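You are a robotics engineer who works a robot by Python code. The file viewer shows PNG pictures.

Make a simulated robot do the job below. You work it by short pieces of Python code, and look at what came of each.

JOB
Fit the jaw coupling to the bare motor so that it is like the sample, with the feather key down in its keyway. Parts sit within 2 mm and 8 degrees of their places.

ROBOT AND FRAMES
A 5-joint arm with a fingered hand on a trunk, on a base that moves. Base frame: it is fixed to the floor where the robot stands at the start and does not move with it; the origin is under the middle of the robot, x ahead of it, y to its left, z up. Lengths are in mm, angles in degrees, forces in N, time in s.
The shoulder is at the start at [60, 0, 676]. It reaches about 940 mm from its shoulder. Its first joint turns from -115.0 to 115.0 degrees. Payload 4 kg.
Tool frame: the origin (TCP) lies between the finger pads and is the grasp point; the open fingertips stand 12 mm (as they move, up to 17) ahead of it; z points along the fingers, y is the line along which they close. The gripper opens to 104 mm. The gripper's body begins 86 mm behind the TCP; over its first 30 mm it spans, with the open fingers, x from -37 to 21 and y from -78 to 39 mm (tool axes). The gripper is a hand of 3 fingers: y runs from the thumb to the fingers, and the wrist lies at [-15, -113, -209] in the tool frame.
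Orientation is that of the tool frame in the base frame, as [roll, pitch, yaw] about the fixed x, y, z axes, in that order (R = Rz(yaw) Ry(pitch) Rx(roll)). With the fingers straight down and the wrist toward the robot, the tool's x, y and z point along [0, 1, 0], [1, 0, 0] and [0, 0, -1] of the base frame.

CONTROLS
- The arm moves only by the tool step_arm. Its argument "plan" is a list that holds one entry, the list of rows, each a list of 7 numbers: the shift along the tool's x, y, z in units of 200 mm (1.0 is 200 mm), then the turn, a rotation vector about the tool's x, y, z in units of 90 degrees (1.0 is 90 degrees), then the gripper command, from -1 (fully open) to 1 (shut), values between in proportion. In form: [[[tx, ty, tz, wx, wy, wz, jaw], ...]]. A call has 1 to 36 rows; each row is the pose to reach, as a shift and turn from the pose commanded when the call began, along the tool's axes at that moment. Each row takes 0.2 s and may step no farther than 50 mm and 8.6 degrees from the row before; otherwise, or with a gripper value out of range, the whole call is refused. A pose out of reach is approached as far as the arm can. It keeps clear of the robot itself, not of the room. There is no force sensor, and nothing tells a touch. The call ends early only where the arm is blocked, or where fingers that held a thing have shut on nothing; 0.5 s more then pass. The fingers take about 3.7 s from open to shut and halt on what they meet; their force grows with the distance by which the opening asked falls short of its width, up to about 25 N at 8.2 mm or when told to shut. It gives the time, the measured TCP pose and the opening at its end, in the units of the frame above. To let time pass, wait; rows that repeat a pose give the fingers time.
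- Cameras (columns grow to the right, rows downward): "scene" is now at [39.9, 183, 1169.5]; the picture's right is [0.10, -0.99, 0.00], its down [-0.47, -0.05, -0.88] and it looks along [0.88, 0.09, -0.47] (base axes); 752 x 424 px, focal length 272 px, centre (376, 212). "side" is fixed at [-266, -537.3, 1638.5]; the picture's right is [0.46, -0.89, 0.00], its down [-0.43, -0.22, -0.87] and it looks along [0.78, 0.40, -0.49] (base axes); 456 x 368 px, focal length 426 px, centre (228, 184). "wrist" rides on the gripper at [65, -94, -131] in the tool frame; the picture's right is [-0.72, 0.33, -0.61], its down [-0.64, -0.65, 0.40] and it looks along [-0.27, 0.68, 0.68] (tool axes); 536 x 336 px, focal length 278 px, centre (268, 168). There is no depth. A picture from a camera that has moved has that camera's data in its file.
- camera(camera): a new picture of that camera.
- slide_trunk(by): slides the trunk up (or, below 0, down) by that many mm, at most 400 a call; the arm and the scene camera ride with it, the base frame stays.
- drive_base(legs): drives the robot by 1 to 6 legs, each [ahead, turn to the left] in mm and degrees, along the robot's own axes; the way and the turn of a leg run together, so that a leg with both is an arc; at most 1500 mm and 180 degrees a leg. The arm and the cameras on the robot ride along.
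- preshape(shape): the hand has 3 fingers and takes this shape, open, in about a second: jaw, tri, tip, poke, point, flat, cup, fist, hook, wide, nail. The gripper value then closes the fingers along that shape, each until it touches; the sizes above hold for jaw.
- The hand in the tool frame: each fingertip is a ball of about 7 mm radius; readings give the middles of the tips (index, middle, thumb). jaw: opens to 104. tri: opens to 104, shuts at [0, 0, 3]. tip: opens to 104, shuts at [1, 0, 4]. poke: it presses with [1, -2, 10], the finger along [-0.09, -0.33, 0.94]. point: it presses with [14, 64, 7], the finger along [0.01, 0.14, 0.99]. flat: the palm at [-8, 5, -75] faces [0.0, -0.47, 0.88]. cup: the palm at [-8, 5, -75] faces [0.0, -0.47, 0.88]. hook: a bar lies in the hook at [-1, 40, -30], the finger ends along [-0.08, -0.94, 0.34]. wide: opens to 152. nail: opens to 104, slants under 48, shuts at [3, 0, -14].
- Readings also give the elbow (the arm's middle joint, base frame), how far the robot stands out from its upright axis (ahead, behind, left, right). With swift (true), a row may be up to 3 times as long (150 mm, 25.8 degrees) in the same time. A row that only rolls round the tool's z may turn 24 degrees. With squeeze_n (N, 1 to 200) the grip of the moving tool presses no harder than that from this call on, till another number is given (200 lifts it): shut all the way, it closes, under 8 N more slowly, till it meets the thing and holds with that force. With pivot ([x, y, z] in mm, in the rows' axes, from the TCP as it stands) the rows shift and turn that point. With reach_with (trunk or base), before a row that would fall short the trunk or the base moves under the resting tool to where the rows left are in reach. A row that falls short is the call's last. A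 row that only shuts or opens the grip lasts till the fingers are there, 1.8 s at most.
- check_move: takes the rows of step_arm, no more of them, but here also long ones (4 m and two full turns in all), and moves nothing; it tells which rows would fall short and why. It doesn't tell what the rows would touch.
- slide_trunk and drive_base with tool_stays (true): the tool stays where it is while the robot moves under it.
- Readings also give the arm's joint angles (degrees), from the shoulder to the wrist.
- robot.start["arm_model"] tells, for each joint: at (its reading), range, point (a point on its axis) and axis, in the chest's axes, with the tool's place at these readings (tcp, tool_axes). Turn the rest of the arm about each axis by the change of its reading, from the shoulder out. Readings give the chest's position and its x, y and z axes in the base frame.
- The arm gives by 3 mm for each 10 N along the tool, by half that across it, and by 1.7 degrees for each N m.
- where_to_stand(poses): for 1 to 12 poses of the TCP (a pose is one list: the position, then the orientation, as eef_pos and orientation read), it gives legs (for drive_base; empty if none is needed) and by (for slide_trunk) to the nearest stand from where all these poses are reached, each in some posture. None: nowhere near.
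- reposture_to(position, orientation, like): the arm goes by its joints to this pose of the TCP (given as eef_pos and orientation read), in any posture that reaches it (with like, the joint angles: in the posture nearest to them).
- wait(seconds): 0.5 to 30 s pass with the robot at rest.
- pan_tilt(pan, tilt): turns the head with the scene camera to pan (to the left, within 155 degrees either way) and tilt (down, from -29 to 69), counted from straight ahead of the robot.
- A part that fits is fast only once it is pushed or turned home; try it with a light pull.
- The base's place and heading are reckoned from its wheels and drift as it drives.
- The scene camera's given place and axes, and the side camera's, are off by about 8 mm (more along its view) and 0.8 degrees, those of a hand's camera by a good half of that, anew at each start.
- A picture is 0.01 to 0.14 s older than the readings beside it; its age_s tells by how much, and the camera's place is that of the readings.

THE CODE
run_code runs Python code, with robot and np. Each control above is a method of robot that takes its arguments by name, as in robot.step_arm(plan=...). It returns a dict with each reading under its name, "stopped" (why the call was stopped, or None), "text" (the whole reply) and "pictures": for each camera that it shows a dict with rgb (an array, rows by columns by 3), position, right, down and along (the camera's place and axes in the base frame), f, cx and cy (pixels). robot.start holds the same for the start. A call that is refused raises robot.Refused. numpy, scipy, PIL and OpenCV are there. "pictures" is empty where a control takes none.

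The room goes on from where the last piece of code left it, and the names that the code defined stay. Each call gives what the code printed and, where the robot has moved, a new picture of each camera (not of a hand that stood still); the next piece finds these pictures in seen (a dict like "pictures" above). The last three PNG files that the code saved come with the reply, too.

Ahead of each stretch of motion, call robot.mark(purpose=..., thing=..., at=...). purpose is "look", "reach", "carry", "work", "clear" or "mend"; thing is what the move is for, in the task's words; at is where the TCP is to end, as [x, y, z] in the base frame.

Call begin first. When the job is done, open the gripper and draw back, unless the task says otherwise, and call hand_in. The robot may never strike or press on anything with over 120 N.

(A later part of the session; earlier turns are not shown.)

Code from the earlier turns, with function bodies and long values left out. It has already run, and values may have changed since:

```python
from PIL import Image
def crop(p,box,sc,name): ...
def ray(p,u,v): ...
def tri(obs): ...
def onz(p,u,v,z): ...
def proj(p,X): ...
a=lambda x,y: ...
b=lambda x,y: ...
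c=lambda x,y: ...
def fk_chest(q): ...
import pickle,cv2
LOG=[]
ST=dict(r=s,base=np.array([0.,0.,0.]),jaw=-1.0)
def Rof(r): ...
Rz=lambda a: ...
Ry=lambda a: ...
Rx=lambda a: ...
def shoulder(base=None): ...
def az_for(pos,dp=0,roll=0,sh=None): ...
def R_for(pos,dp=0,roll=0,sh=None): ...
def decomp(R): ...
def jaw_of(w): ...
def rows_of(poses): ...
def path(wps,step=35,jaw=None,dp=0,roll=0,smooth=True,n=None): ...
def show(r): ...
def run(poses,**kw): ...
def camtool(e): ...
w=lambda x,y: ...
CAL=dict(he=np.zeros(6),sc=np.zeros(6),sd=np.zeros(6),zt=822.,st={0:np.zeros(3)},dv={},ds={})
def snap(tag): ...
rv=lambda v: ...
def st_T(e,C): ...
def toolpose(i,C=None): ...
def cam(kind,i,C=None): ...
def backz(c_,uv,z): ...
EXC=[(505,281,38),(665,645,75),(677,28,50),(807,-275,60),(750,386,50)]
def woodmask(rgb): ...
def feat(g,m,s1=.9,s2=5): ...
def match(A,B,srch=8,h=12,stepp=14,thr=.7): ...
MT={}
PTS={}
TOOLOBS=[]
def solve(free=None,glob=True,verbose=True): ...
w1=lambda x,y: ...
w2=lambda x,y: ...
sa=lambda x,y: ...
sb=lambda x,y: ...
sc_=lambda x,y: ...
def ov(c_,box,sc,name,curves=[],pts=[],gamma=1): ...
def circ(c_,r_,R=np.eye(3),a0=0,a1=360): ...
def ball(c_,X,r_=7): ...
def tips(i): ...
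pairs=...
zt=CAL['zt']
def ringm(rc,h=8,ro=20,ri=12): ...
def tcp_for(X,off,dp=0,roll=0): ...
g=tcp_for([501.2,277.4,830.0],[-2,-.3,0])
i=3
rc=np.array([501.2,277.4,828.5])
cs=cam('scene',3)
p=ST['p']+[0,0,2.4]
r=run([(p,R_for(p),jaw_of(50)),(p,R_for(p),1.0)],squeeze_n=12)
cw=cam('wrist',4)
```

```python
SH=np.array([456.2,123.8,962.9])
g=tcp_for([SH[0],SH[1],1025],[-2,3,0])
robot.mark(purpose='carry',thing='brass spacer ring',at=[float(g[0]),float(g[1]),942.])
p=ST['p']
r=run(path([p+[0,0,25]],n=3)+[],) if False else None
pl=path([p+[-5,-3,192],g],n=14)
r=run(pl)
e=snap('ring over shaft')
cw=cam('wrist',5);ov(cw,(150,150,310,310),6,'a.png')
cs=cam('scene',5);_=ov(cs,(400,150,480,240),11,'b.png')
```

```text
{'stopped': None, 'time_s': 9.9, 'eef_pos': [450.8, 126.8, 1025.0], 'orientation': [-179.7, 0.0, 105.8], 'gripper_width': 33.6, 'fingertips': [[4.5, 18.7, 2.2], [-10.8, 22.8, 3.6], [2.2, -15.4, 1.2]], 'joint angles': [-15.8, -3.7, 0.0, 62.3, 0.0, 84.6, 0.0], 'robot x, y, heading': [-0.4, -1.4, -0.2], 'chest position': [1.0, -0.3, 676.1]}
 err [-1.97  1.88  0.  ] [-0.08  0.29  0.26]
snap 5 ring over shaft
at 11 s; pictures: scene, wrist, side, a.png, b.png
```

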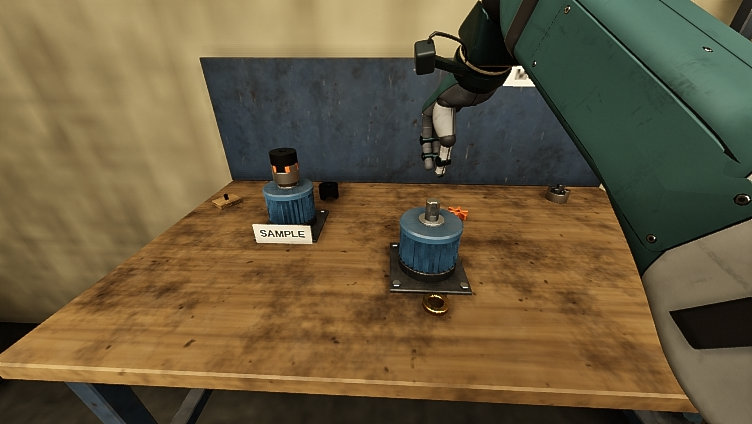

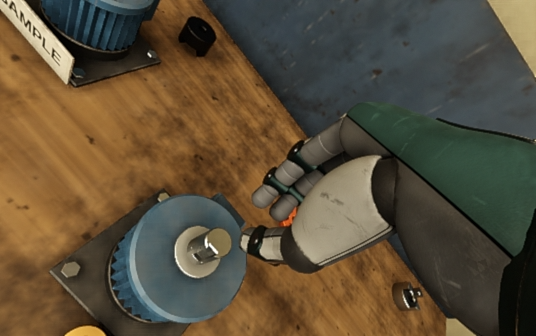

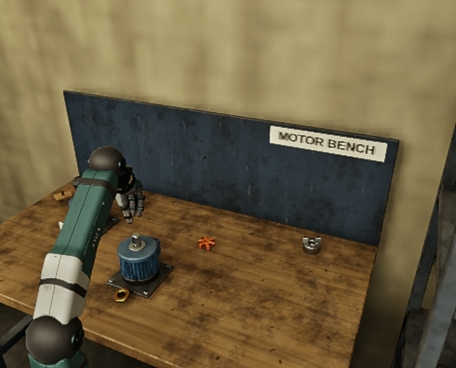

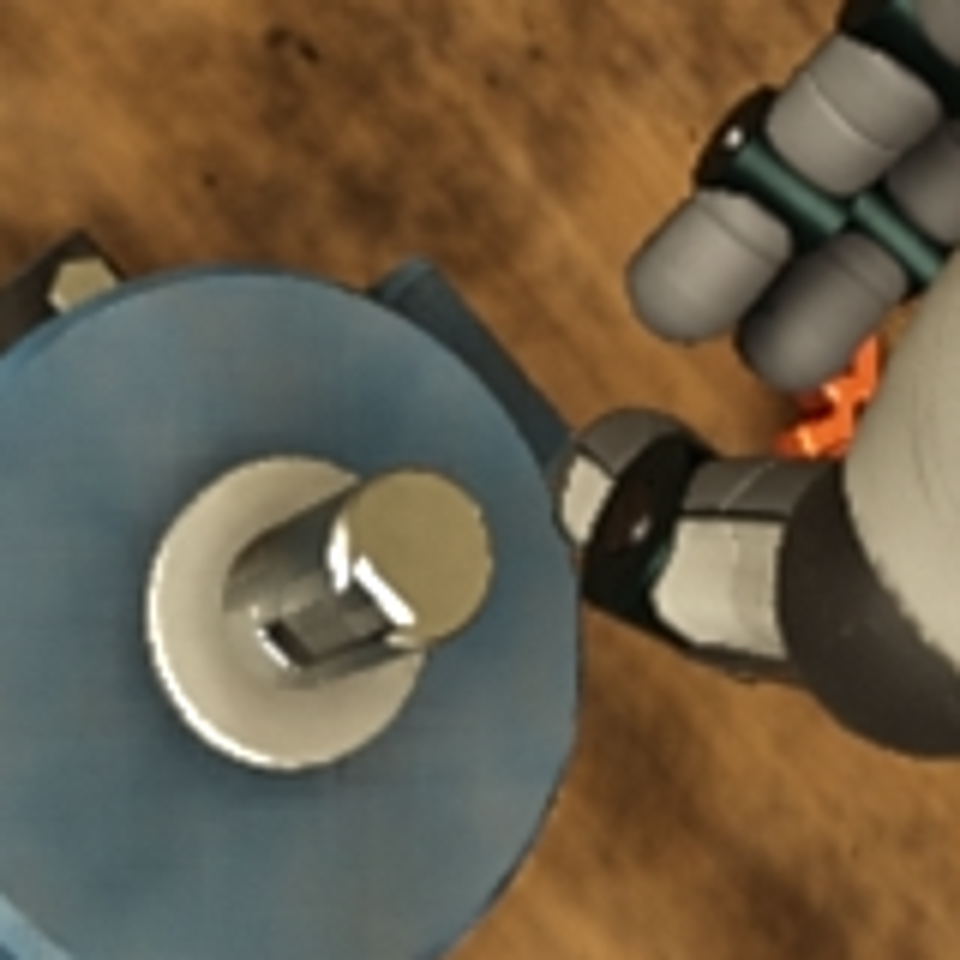

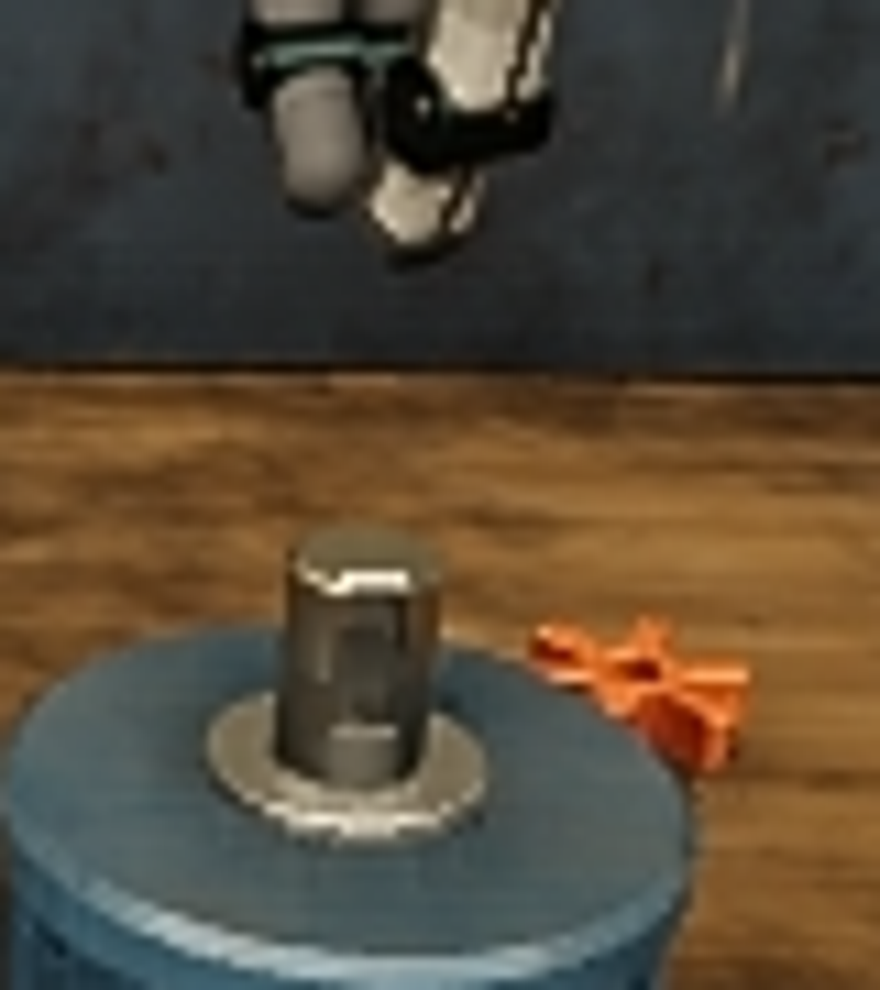

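```python
EXC.append((358,117,38))
i=5
for B in [('wrist',2),('wrist',1),('wrist',3),('scene',0),('side',0)]:
    A=('wrist',i)
    if B[0]=='wrist':A,B=B,A
    MT[A,B]=match(A,B,srch=5,h=12 if B[0]=='wrist' else 9,stepp=14 if B[0]=='wrist' else 10);print(len(MT[A,B]))
PTS['shaft']=[sb(316,152),sc_(384,298),('wrist',5,150+412/6,150+557/6,.7)]
solve(verbose=2);zt=CAL['zt']
for n,l in PTS.items(): print(n,tri([(cam(k,i),u,v) for k,i,u,v,_ in l]))
cs=cam('scene',5);cw=cam('wrist',5);cd=cam('side',5)
rc=backz(cs,[436,302],zt+10);print(rc)
ov(cs,(380,265,480,325),11,'a.png',ringm(rc,10,21,12.5)[:3]);ov(cw,(30,180,260,336),5,'b.png',ringm(rc,10,21,12.5));_=ov(cd,(100,255,180,310),12,'c.png',ringm(rc,10,21,12.5)[:2])
print('plate',backz(cs,[390,291.5],zt),backz(cs,[472,294.5],zt),backz(cw,[50,271],zt))
```

```text
29
53
26
30
7
he None [ 1.28 -5.39 -4.09 -0.07  0.17 -0.28] +- [0.68 1.2  1.05 0.13 0.1  0.12]
sc None [ 4.67  4.48 -1.3  -0.6   0.04 -0.01] +- [1.17 0.89 1.51 0.05 0.13 0.07]
sd None [ 2.41  3.11  3.26  0.44 -0.41  0.2 ] +- [3.13 2.21 3.2  0.08 0.15 0.09]
zt None [819.99] +- [1.37]
ds 2 [-0.04 -0.11  0.02  0.04 -0.01  0.  ] +- [0.66 0.66 0.7  0.1  0.1  0.15]
dv 0 [ 0.09 -0.43  0.17  0.08 -0.15 -0.1 ] +- [0.73 0.76 0.76 0.14 0.12 0.11]
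dv 1 [-0.41  0.24 -0.05  0.02  0.11 -0.07] +- [0.28 0.28 0.28 0.07 0.07 0.06]
dv 2 [ 0.53 -0.37 -0.02  0.04  0.02 -0.19] +- [0.29 0.28 0.31 0.07 0.08 0.06]
dv 3 [ 0.46 -0.3  -0.06  0.19 -0.28 -0.15] +- [0.34 0.32 0.4  0.07 0.09 0.06]
dv 5 [-0.19  0.29  0.06 -0.09 -0.05  0.3 ] +- [0.35 0.34 0.32 0.07 0.07 0.06]
{'prior': (27, 0.77), "(('wrist', 2), ('wrist', 1))": (81, 0.21), "(('wrist', 1), ('scene', 0))": (10, 0.25), "(('wrist', 2), ('scene', 0))": (3, 0.17), "(('scene', 0), ('side', 0))": (90, 0.21), "(('scene', 0), ('wrist', 0))": (18, 0.19), "(('wrist', 3), ('wrist', 2))": (178, 0.37), "(('wrist', 3), ('wrist', 1))": (65, 0.28), "(('wrist', 3), ('scene', 0))": (2, 0.23), "(('wrist', 2), ('wrist', 5))": (29, 0.31), "(('wrist', 1), ('wrist', 5))": (53, 0.34), "(('wrist', 3), ('wrist', 5))": (26, 0.31), "(('wrist', 5), ('scene', 0))": (30, 0.29), "(('wrist', 5), ('side', 0))": (7, 0.32), 'ring': (4, 0.36), 'samp': (3, 0.48), 'sp1': (3, 0.12), 'sp2': (3, 0.33), 'shaft': (3, 0.74), 'spider': (2, 0.05), 'key': (2, 0.14), "('tool', 0)": (1, 0.28), "('tool', 1)": (1, 0.2), "('tool', 2)": (1, 0.22), "('tool', 3)": (1, 0.19), "('tool', 4)": (1, 0.71)}
ring (array([499.77, 276.98, 829.76]), array([0.3, 0.4, 0.5, 0.6]))
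samp (array([ 579.01,  430.21, 1003.79]), array([0.6, 0.7, 1.1]))
sp1 (array([479.38, 408.65, 820.01]), array([0.2, 0. , 0.2]))
sp2 (array([435.46, 469.15, 819.62]), array([0.4, 0.1, 0.3]))
shaft (array([453.15, 122.56, 964.72]), array([0.5, 1. , 0.9]))
spider (array([665.16,  28.91, 836.04]), array([0.1, 0.1]))
key (array([675.56, 659.2 , 847.74]), array([0.4, 0.4]))
[358.28 113.03 829.99]
plate [383.79 188.04 819.99] [390.8   48.39 819.99] [381.57 187.82 819.99]
at 11 s; pictures: a.png, b.png, c.png
```

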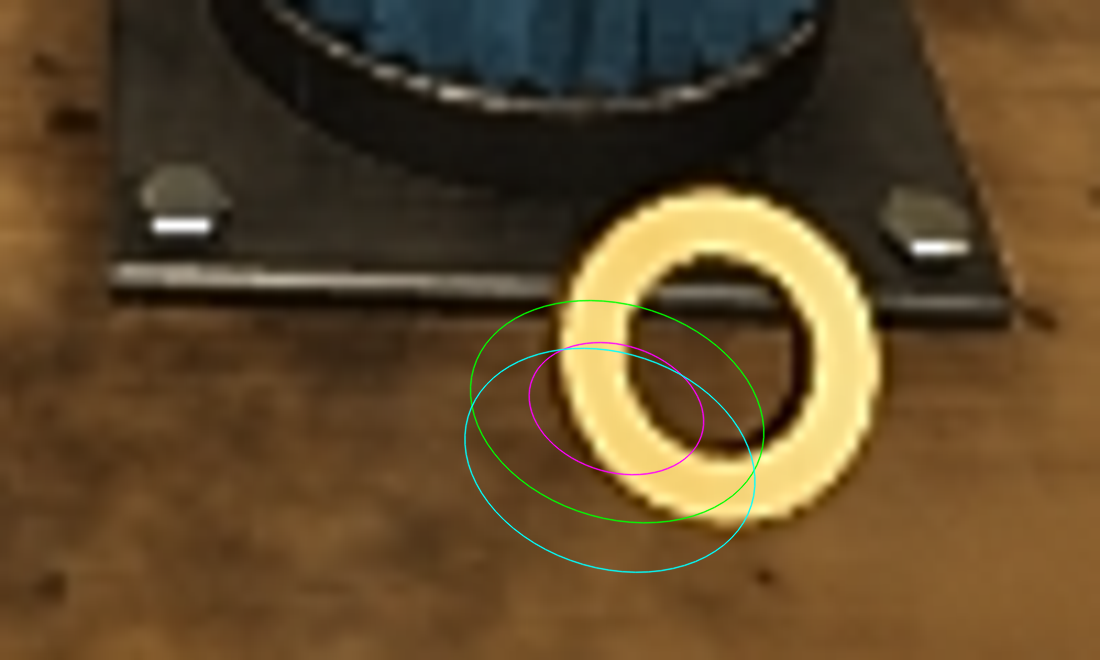

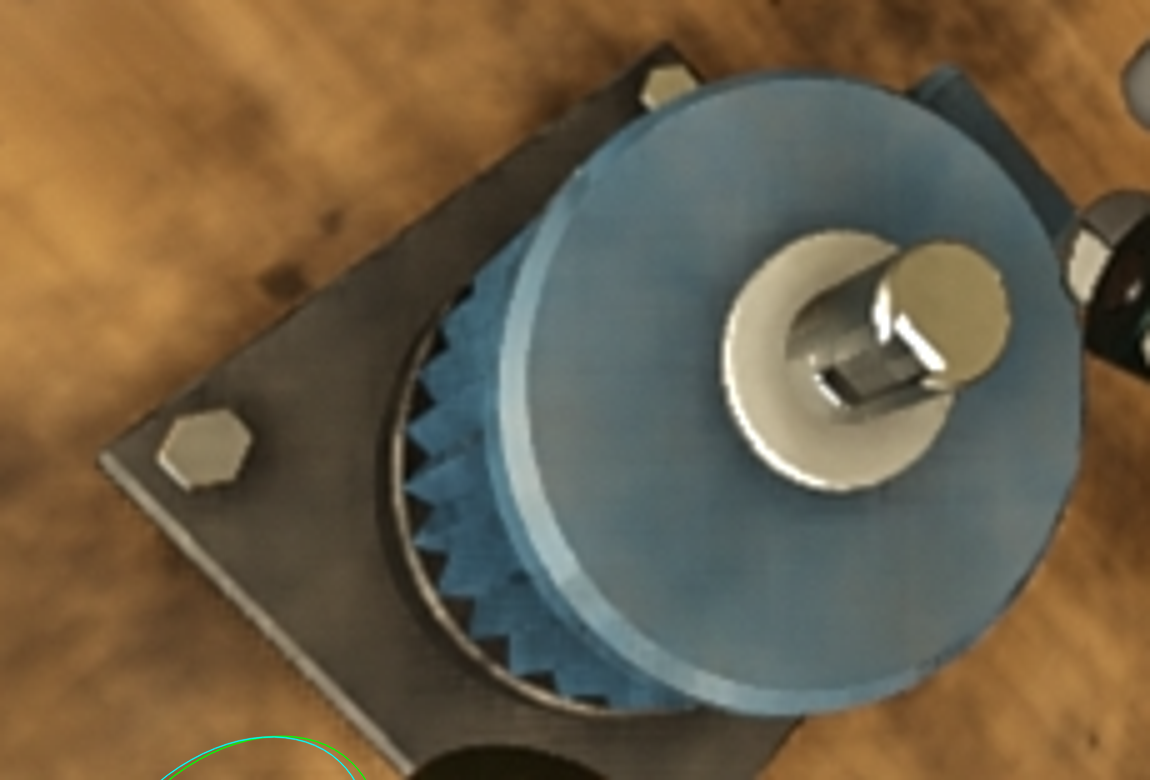

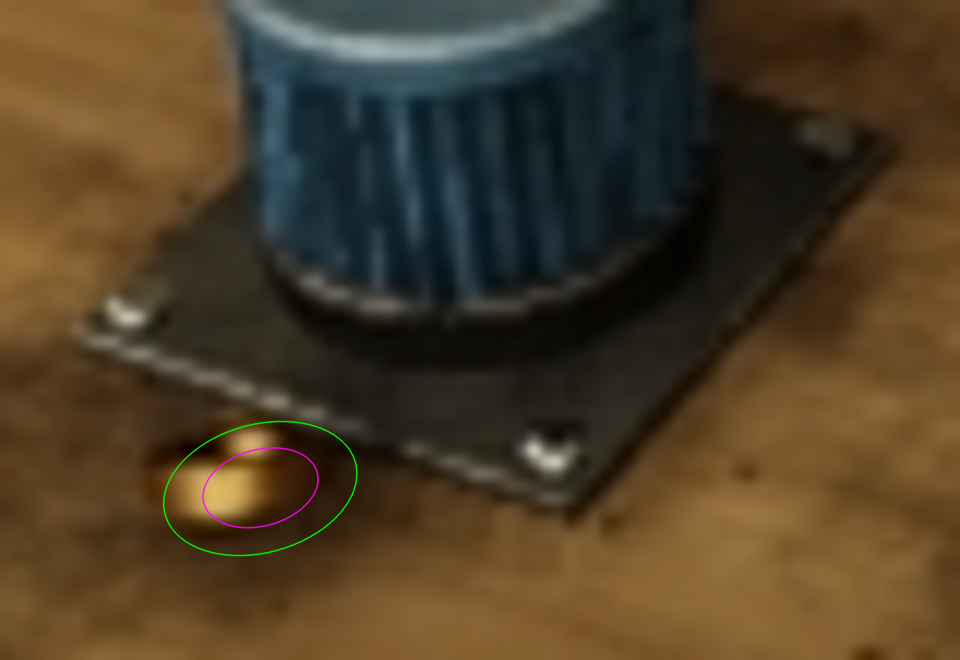

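```python
r=robot.camera(camera='scene');print(r['text'])
e=snap('after fall')
cs=cam('scene',6);cw=cam('wrist',6);cd=cam('side',6)
ov(cs,(330,230,550,400),5,'a.png');ov(cw,(0,0,536,336),2,'b.png');_=ov(cd,(60,225,200,350),7,'c.png')
```

```text
taken
snap 6 after fall
at 11 s; pictures: a.png, b.png, c.png
```

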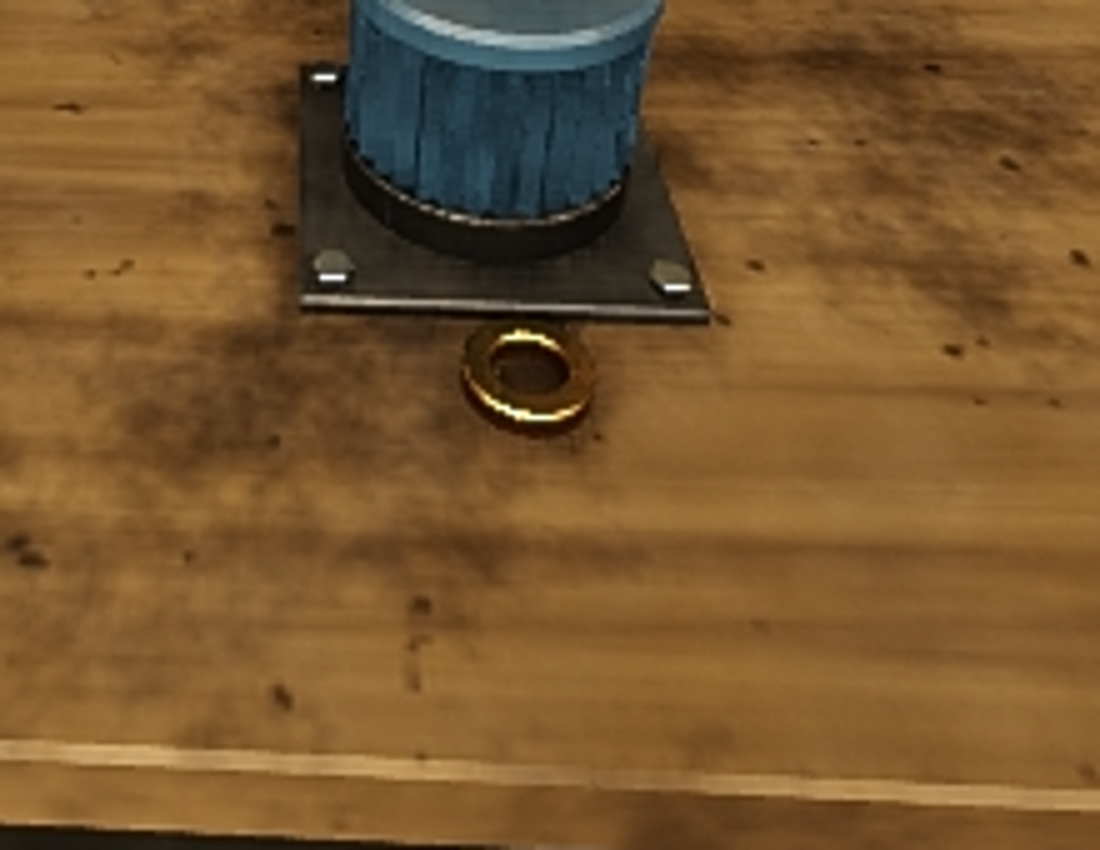

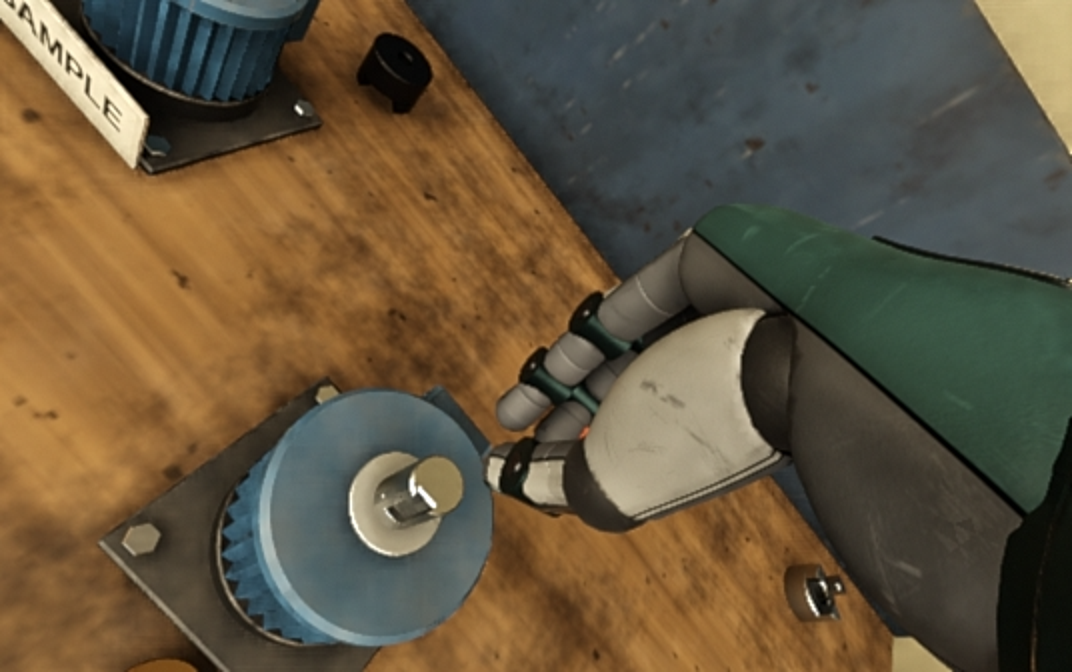

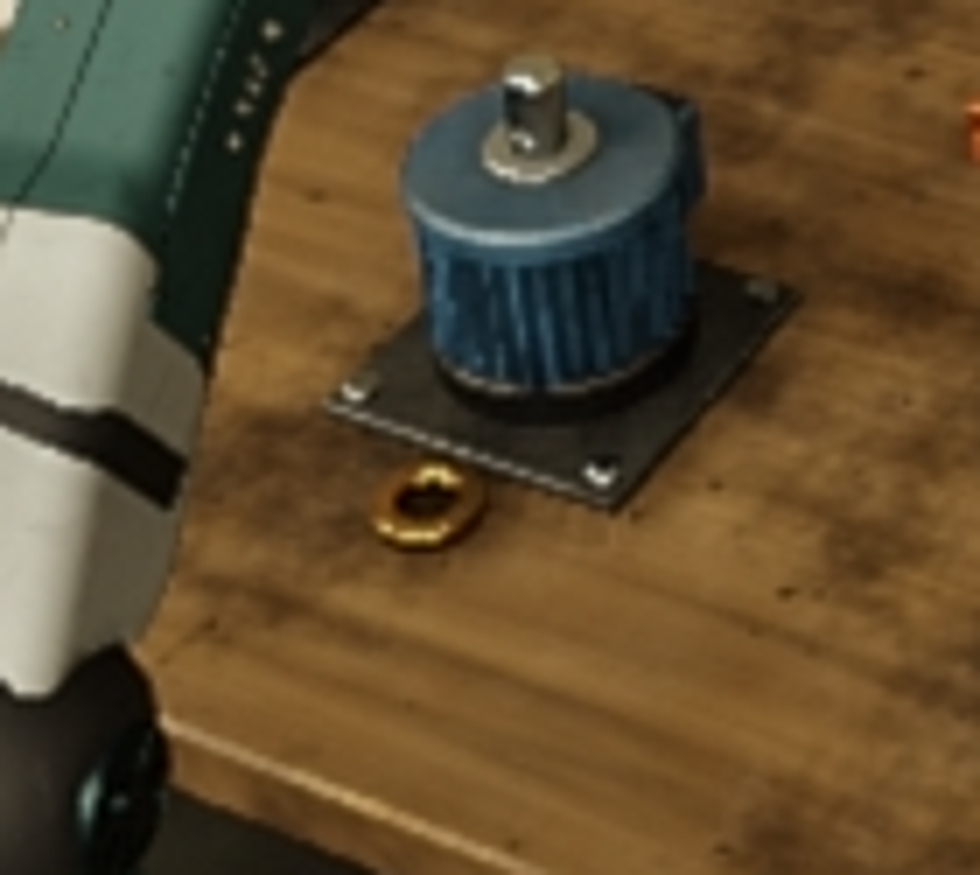

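```python
i=6
for B in [('wrist',2),('wrist',1),('wrist',5),('scene',0),('side',0)]:
    A=('wrist',i)
    if B[0]=='wrist':A,B=B,A
    MT[A,B]=match(A,B,srch=3,h=12 if B[0]=='wrist' else 9,stepp=18 if B[0]=='wrist' else 10);print(len(MT[A,B]))
LOG[5]['loose']=3
solve();zt=CAL['zt']
cs=cam('scene',6);cw=cam('wrist',6);cd=cam('side',6)
rc=backz(cs,[330+529/5,230+371/5],zt+10);print(rc,backz(cd,[60+429/7,225+500/7],zt+10))
SH=tri([(cam(k,i),u,v) for k,i,u,v,_ in PTS['shaft']])[0];print(SH)
def motor(SH): return [circ(SH,12),circ(SH-[0,0,32],12),circ(SH-[0,0,32],22),circ(SH-[0,0,36],55),circ([SH[0],SH[1],zt+4],52)]
ov(cs,(380,195,480,325),8,'a.png',ringm(rc,10,21,12.5)[:3]+motor(SH));ov(cw,(100,180,260,336),7,'b.png',motor(SH));_=ov(cw,(385,274,430,319),22,'c.png',gamma=.6)
```

```text
20
29
89
33
12
he None [ 1.35 -5.31 -3.99 -0.08  0.19 -0.28] +- [0.67 1.16 1.04 0.12 0.09 0.11]
sc None [ 4.67  4.38 -1.27 -0.6   0.04 -0.  ] +- [1.11 0.85 1.45 0.05 0.12 0.07]
sd None [ 2.36  3.43  3.39  0.45 -0.4   0.21] +- [2.88 2.06 3.07 0.07 0.13 0.08]
zt None [819.99] +- [1.35]
dv 5 [-0.32  0.44  0.07 -0.09 -0.06  0.29] +- [0.35 0.35 0.33 0.07 0.08 0.06]
dv 6 [-0.16  0.22  0.03 -0.11 -0.05  0.3 ] +- [0.34 0.33 0.3  0.07 0.07 0.06]
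[353.73 113.76 829.99] [355.51 112.01 829.99]
[453.21 122.58 964.68]
at 11 s; pictures: a.png, b.png, c.png
```

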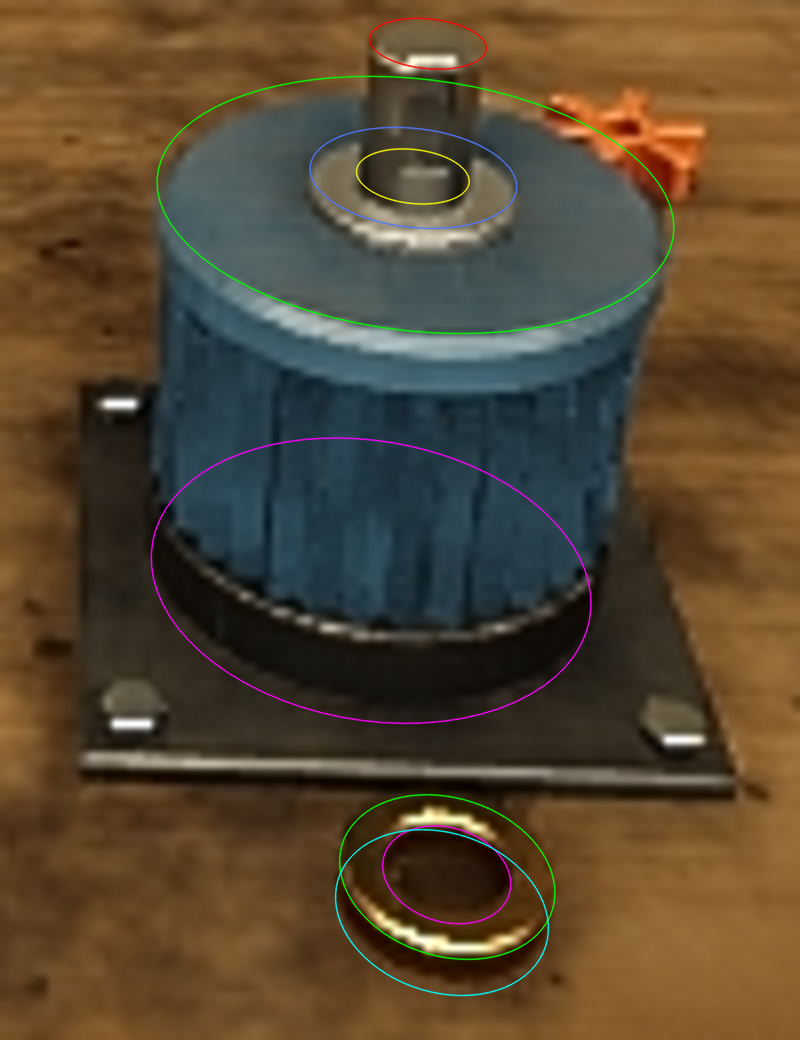

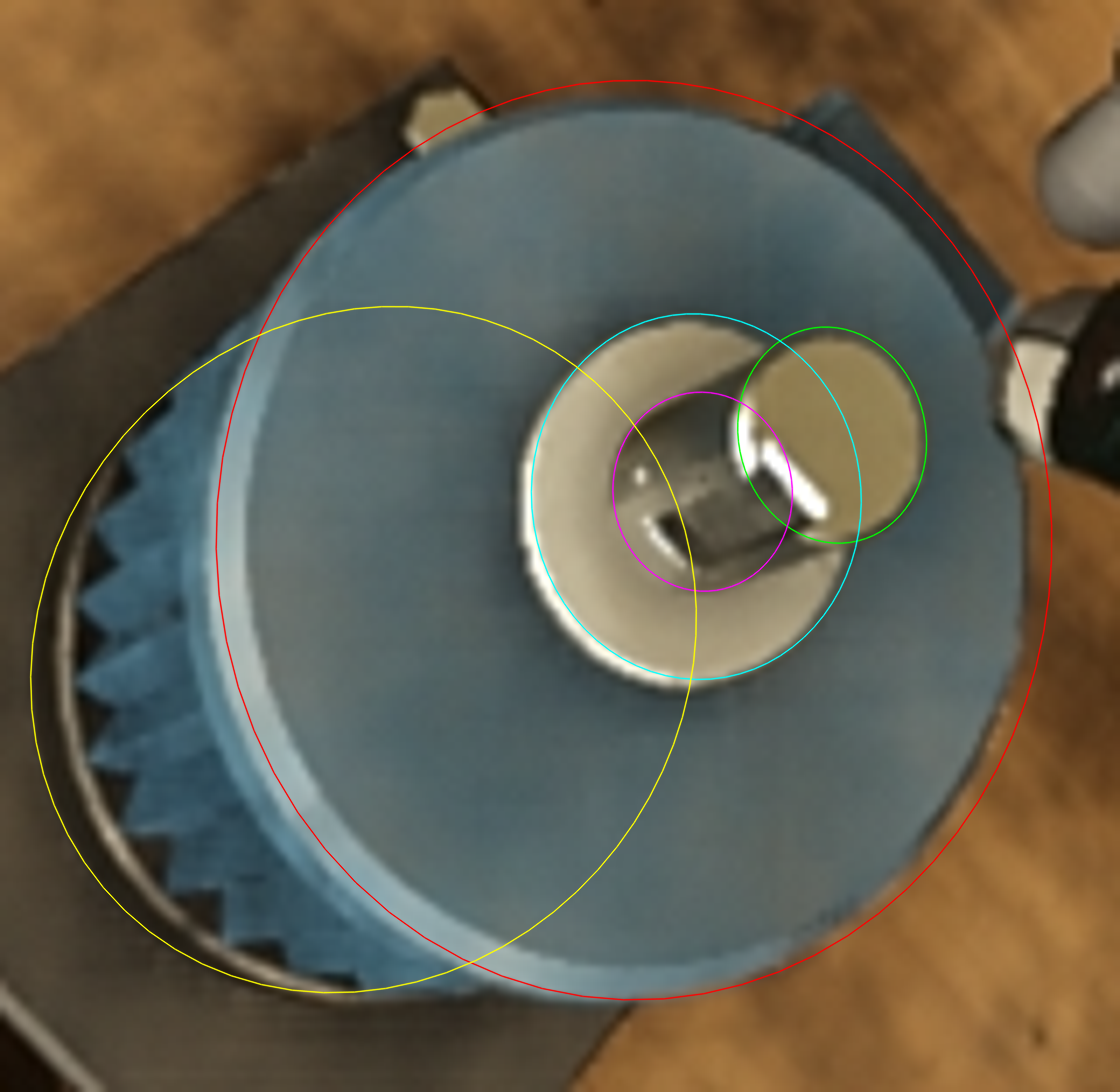

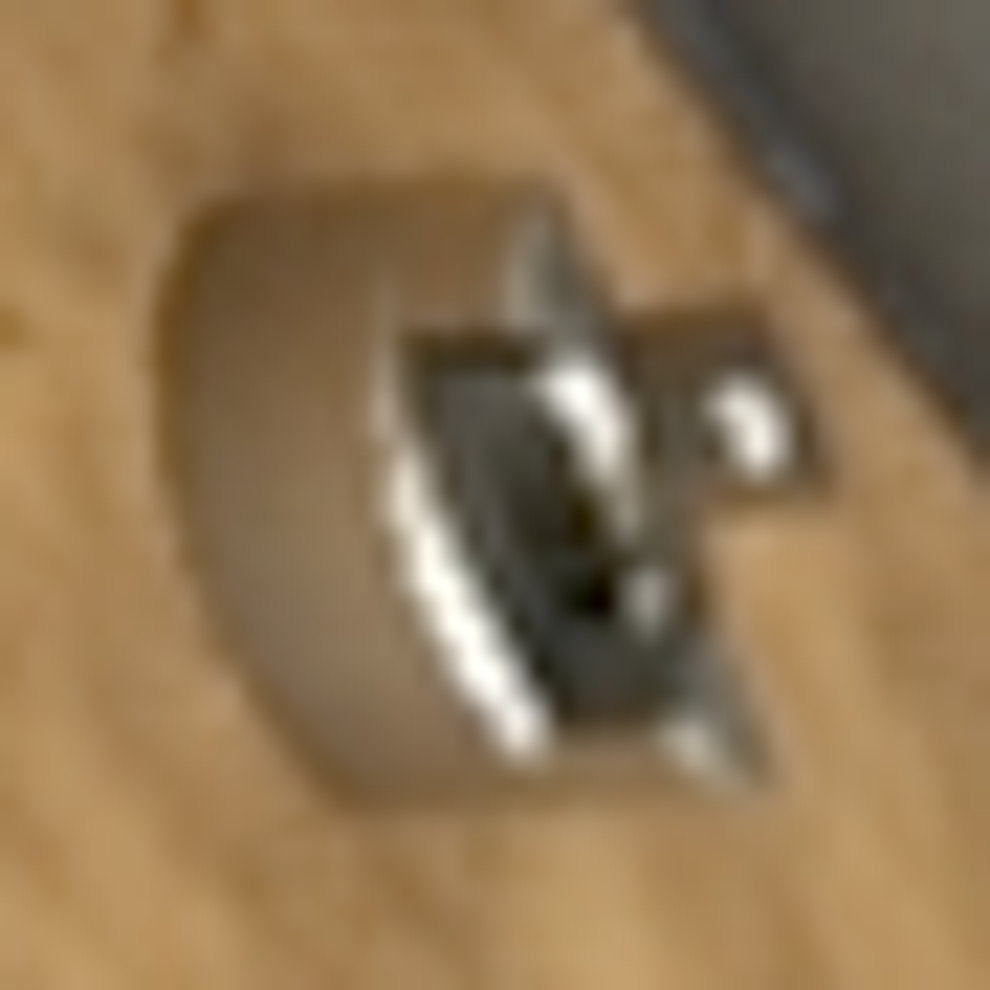

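```python
from scipy.spatial import cKDTree
def curve_d(c_,C3,uv):
    q=proj(c_,C3);A_=q[:-1];B_=q[1:]-q[:-1];uv=np.asarray(uv,float)
    t=np.clip(((uv[:,None]-A_)*B_).sum(-1)/((B_*B_).sum(-1)+1e-12),0,1);d=uv[:,None]-(A_+t[...,None]*B_)
    n=np.linalg.norm(d,axis=-1);k=n.argmin(1);ii=np.arange(len(uv))
    return n[ii,k]*np.sign(B_[k,0]*d[ii,k,1]-B_[k,1]*d[ii,k,0])
ov(cam('wrist',3),(215,170,305,290),8,'a.png',gamma=.7);ov(cam('wrist',4),(215,170,305,290),8,'b.png',gamma=.7)
im=np.hstack([ov(cam('scene',k),(330,220,372,262),14,None,gamma=.7) for k in (3,4)])
im2=np.hstack([ov(cam('side',k),(90,228,132,270),14,None,gamma=.7) for k in (3,4)])
Image.fromarray(np.vstack([im,im2])).save('c.png')
```

```text
at 11 s; pictures: a.png, b.png, c.png
```

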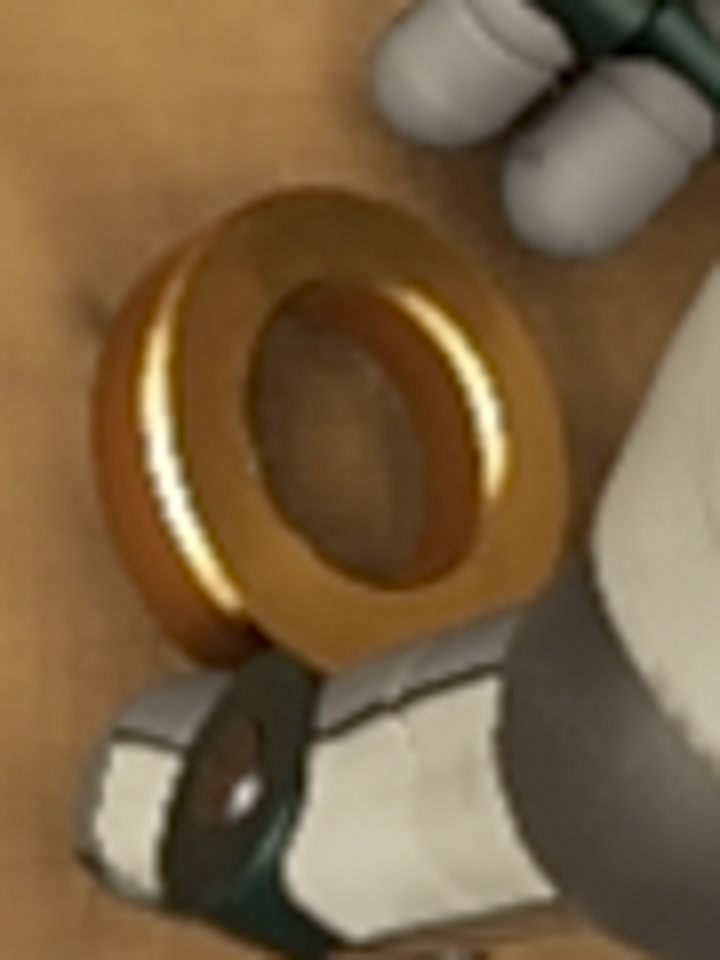

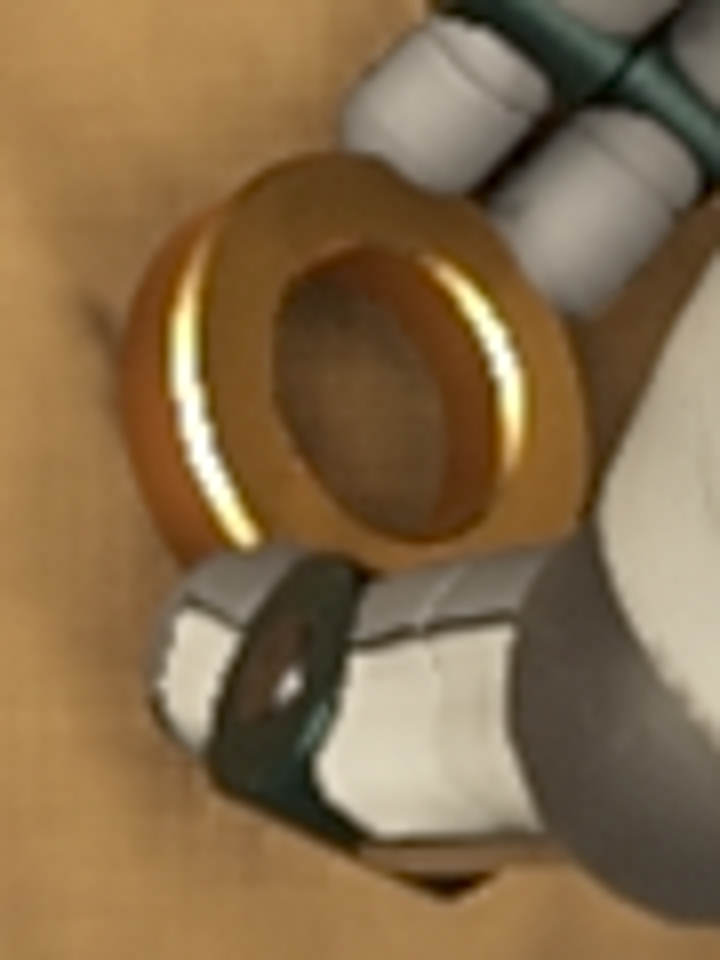

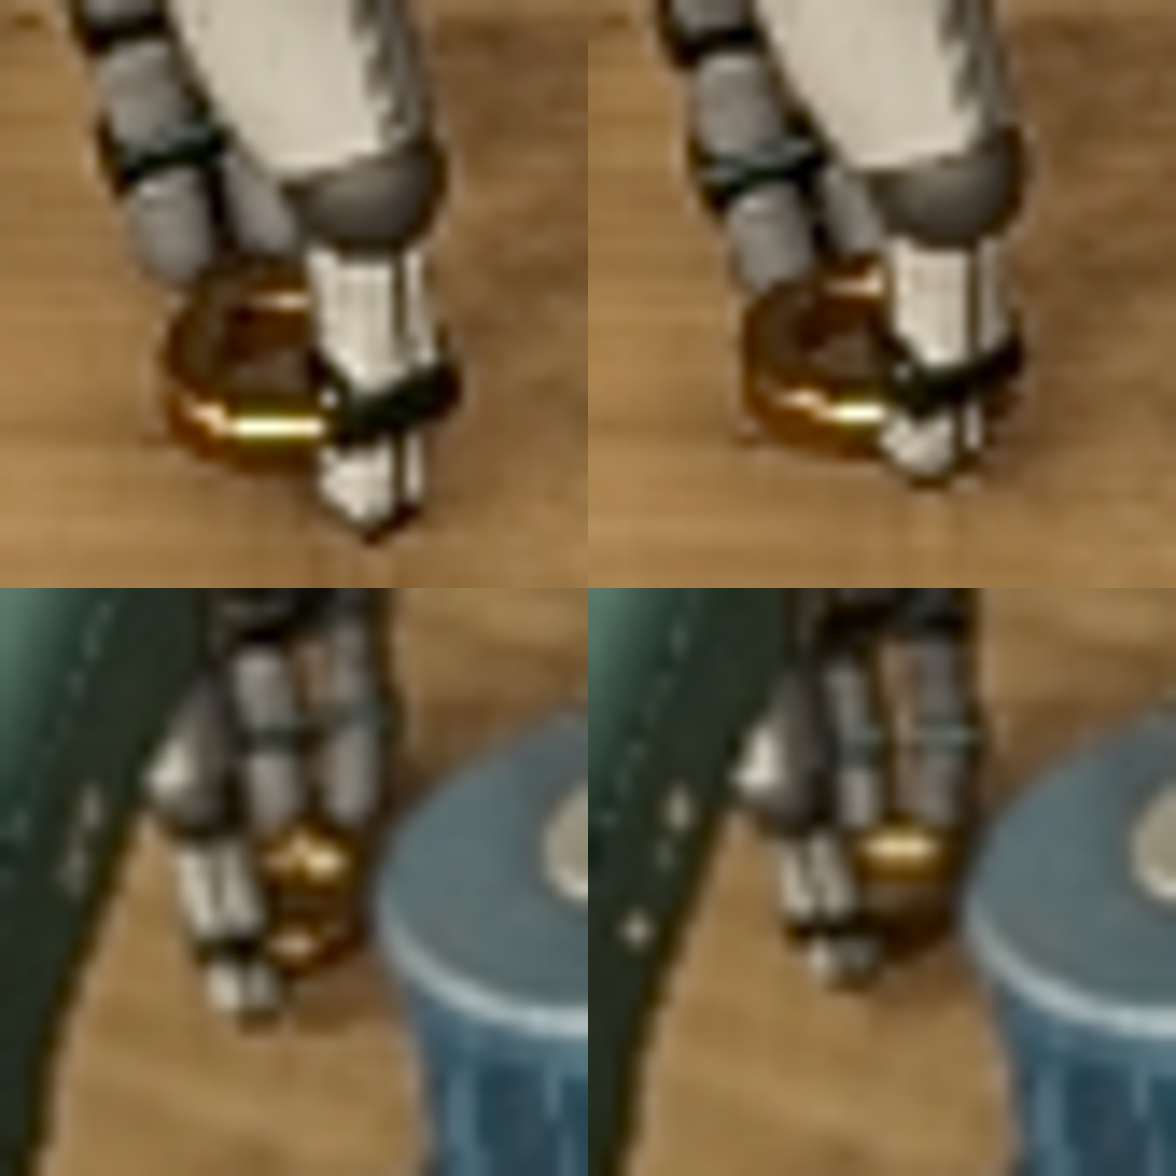

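```python
robot.mark(purpose='look',thing='floor behind the robot',at=list(map(float,ST['p'])))
r=robot.pan_tilt(pan=-135,tilt=60);show(r);print(r['pictures'].keys())
BK=robot.camera(camera='scene')['pictures']['scene']
def floorgrid(P_,name,z=0):
    im=cv2.resize(P_['rgb'].astype('uint8'),None,fx=2,fy=2,interpolation=cv2.INTER_CUBIC);im=(255*(im/255.)**.7).astype('uint8')
    for x in range(-1000,1001,250):
        for y in range(-1250,1251,250):
            X=np.array([x,y,z])
            if (X-P_['position'])@P_['along']>100:
                q=tuple(int(t) for t in proj(P_,X)*2);cv2.circle(im,q,2,(0,255,0),-1)
                if x%500==0 and y%500==0: cv2.putText(im,f'{x},{y}',q,0,.4,(255,255,0))
    Image.fromarray(im).save(name)
floorgrid(BK,'a.png');print(BK['position'])
```

```text
{'stopped': None, 'time_s': 12.6, 'eef_pos': [451.8, 126.2, 1024.3], 'orientation': [-179.7, 0.1, 105.9], 'gripper_width': 0.0, 'fingertips': [[8.1, 2.2, 4.3], [-10.5, 1.9, 3.3], [-1.0, -3.7, 0.9]], 'joint angles': [-15.7, -3.6, 0.0, 62.2, 0.0, 84.7, -0.1], 'robot x, y, heading': [-0.4, -1.4, -0.2], 'chest position': [1.0, -0.3, 676.1]}
dict_keys([])
[ -15.4  116.7 1120.2]
at 13 s; pictures: scene, wrist, side, a.png
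```

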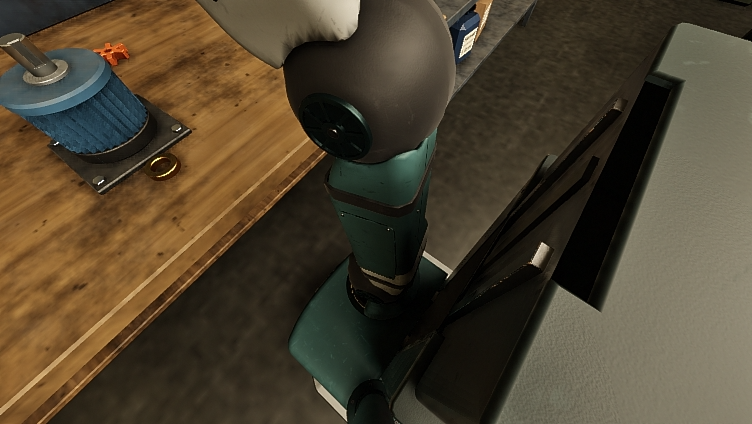

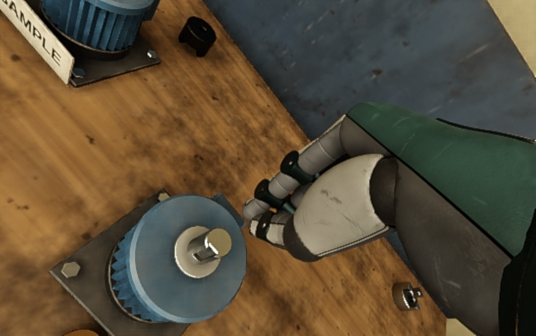

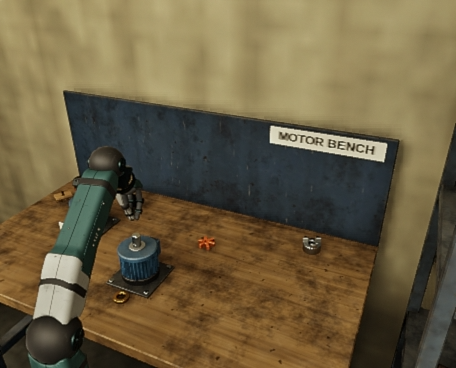

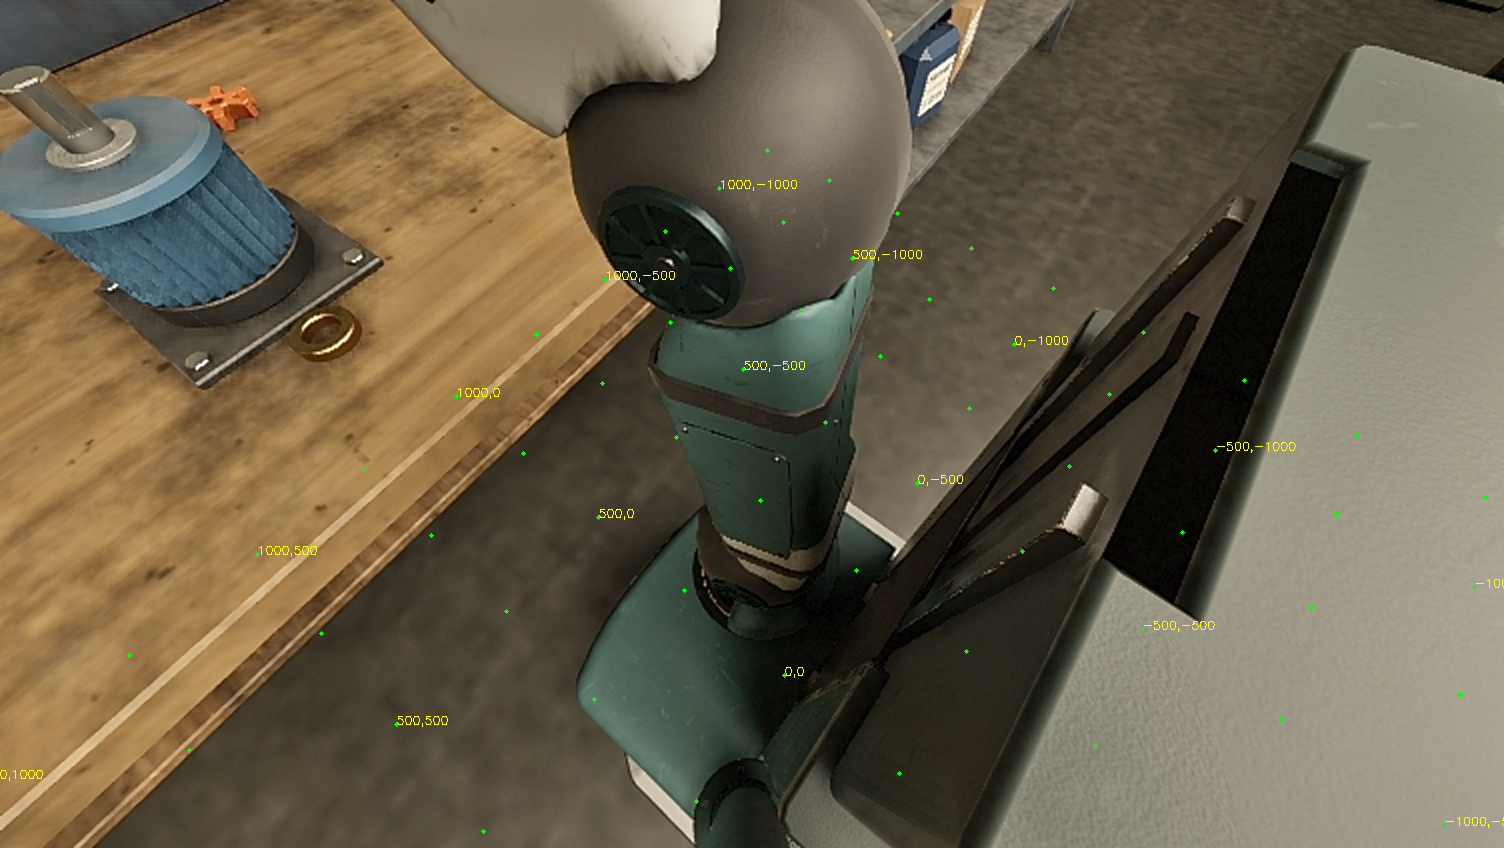

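```python
r=robot.pan_tilt(pan=120,tilt=58)
BK2=robot.camera(camera='scene')['pictures']['scene']
floorgrid(BK2,'a.png')
r=robot.pan_tilt(pan=0,tilt=30);show(r)
```

```text
{'stopped': None, 'time_s': 16.7, 'eef_pos': [451.7, 126.2, 1024.3], 'orientation': [-179.7, 0.1, 105.9], 'gripper_width': 1.3, 'fingertips': [[8.9, 1.6, 3.4], [-11.2, 1.9, 3.1], [-0.8, -1.9, -2.2]], 'joint angles': [-15.7, -3.6, 0.0, 62.2, 0.0, 84.7, -0.1], 'robot x, y, heading': [-0.4, -1.4, -0.2], 'chest position': [1.0, -0.3, 676.1]}
at 17 s; pictures: scene, wrist, side, a.png
```

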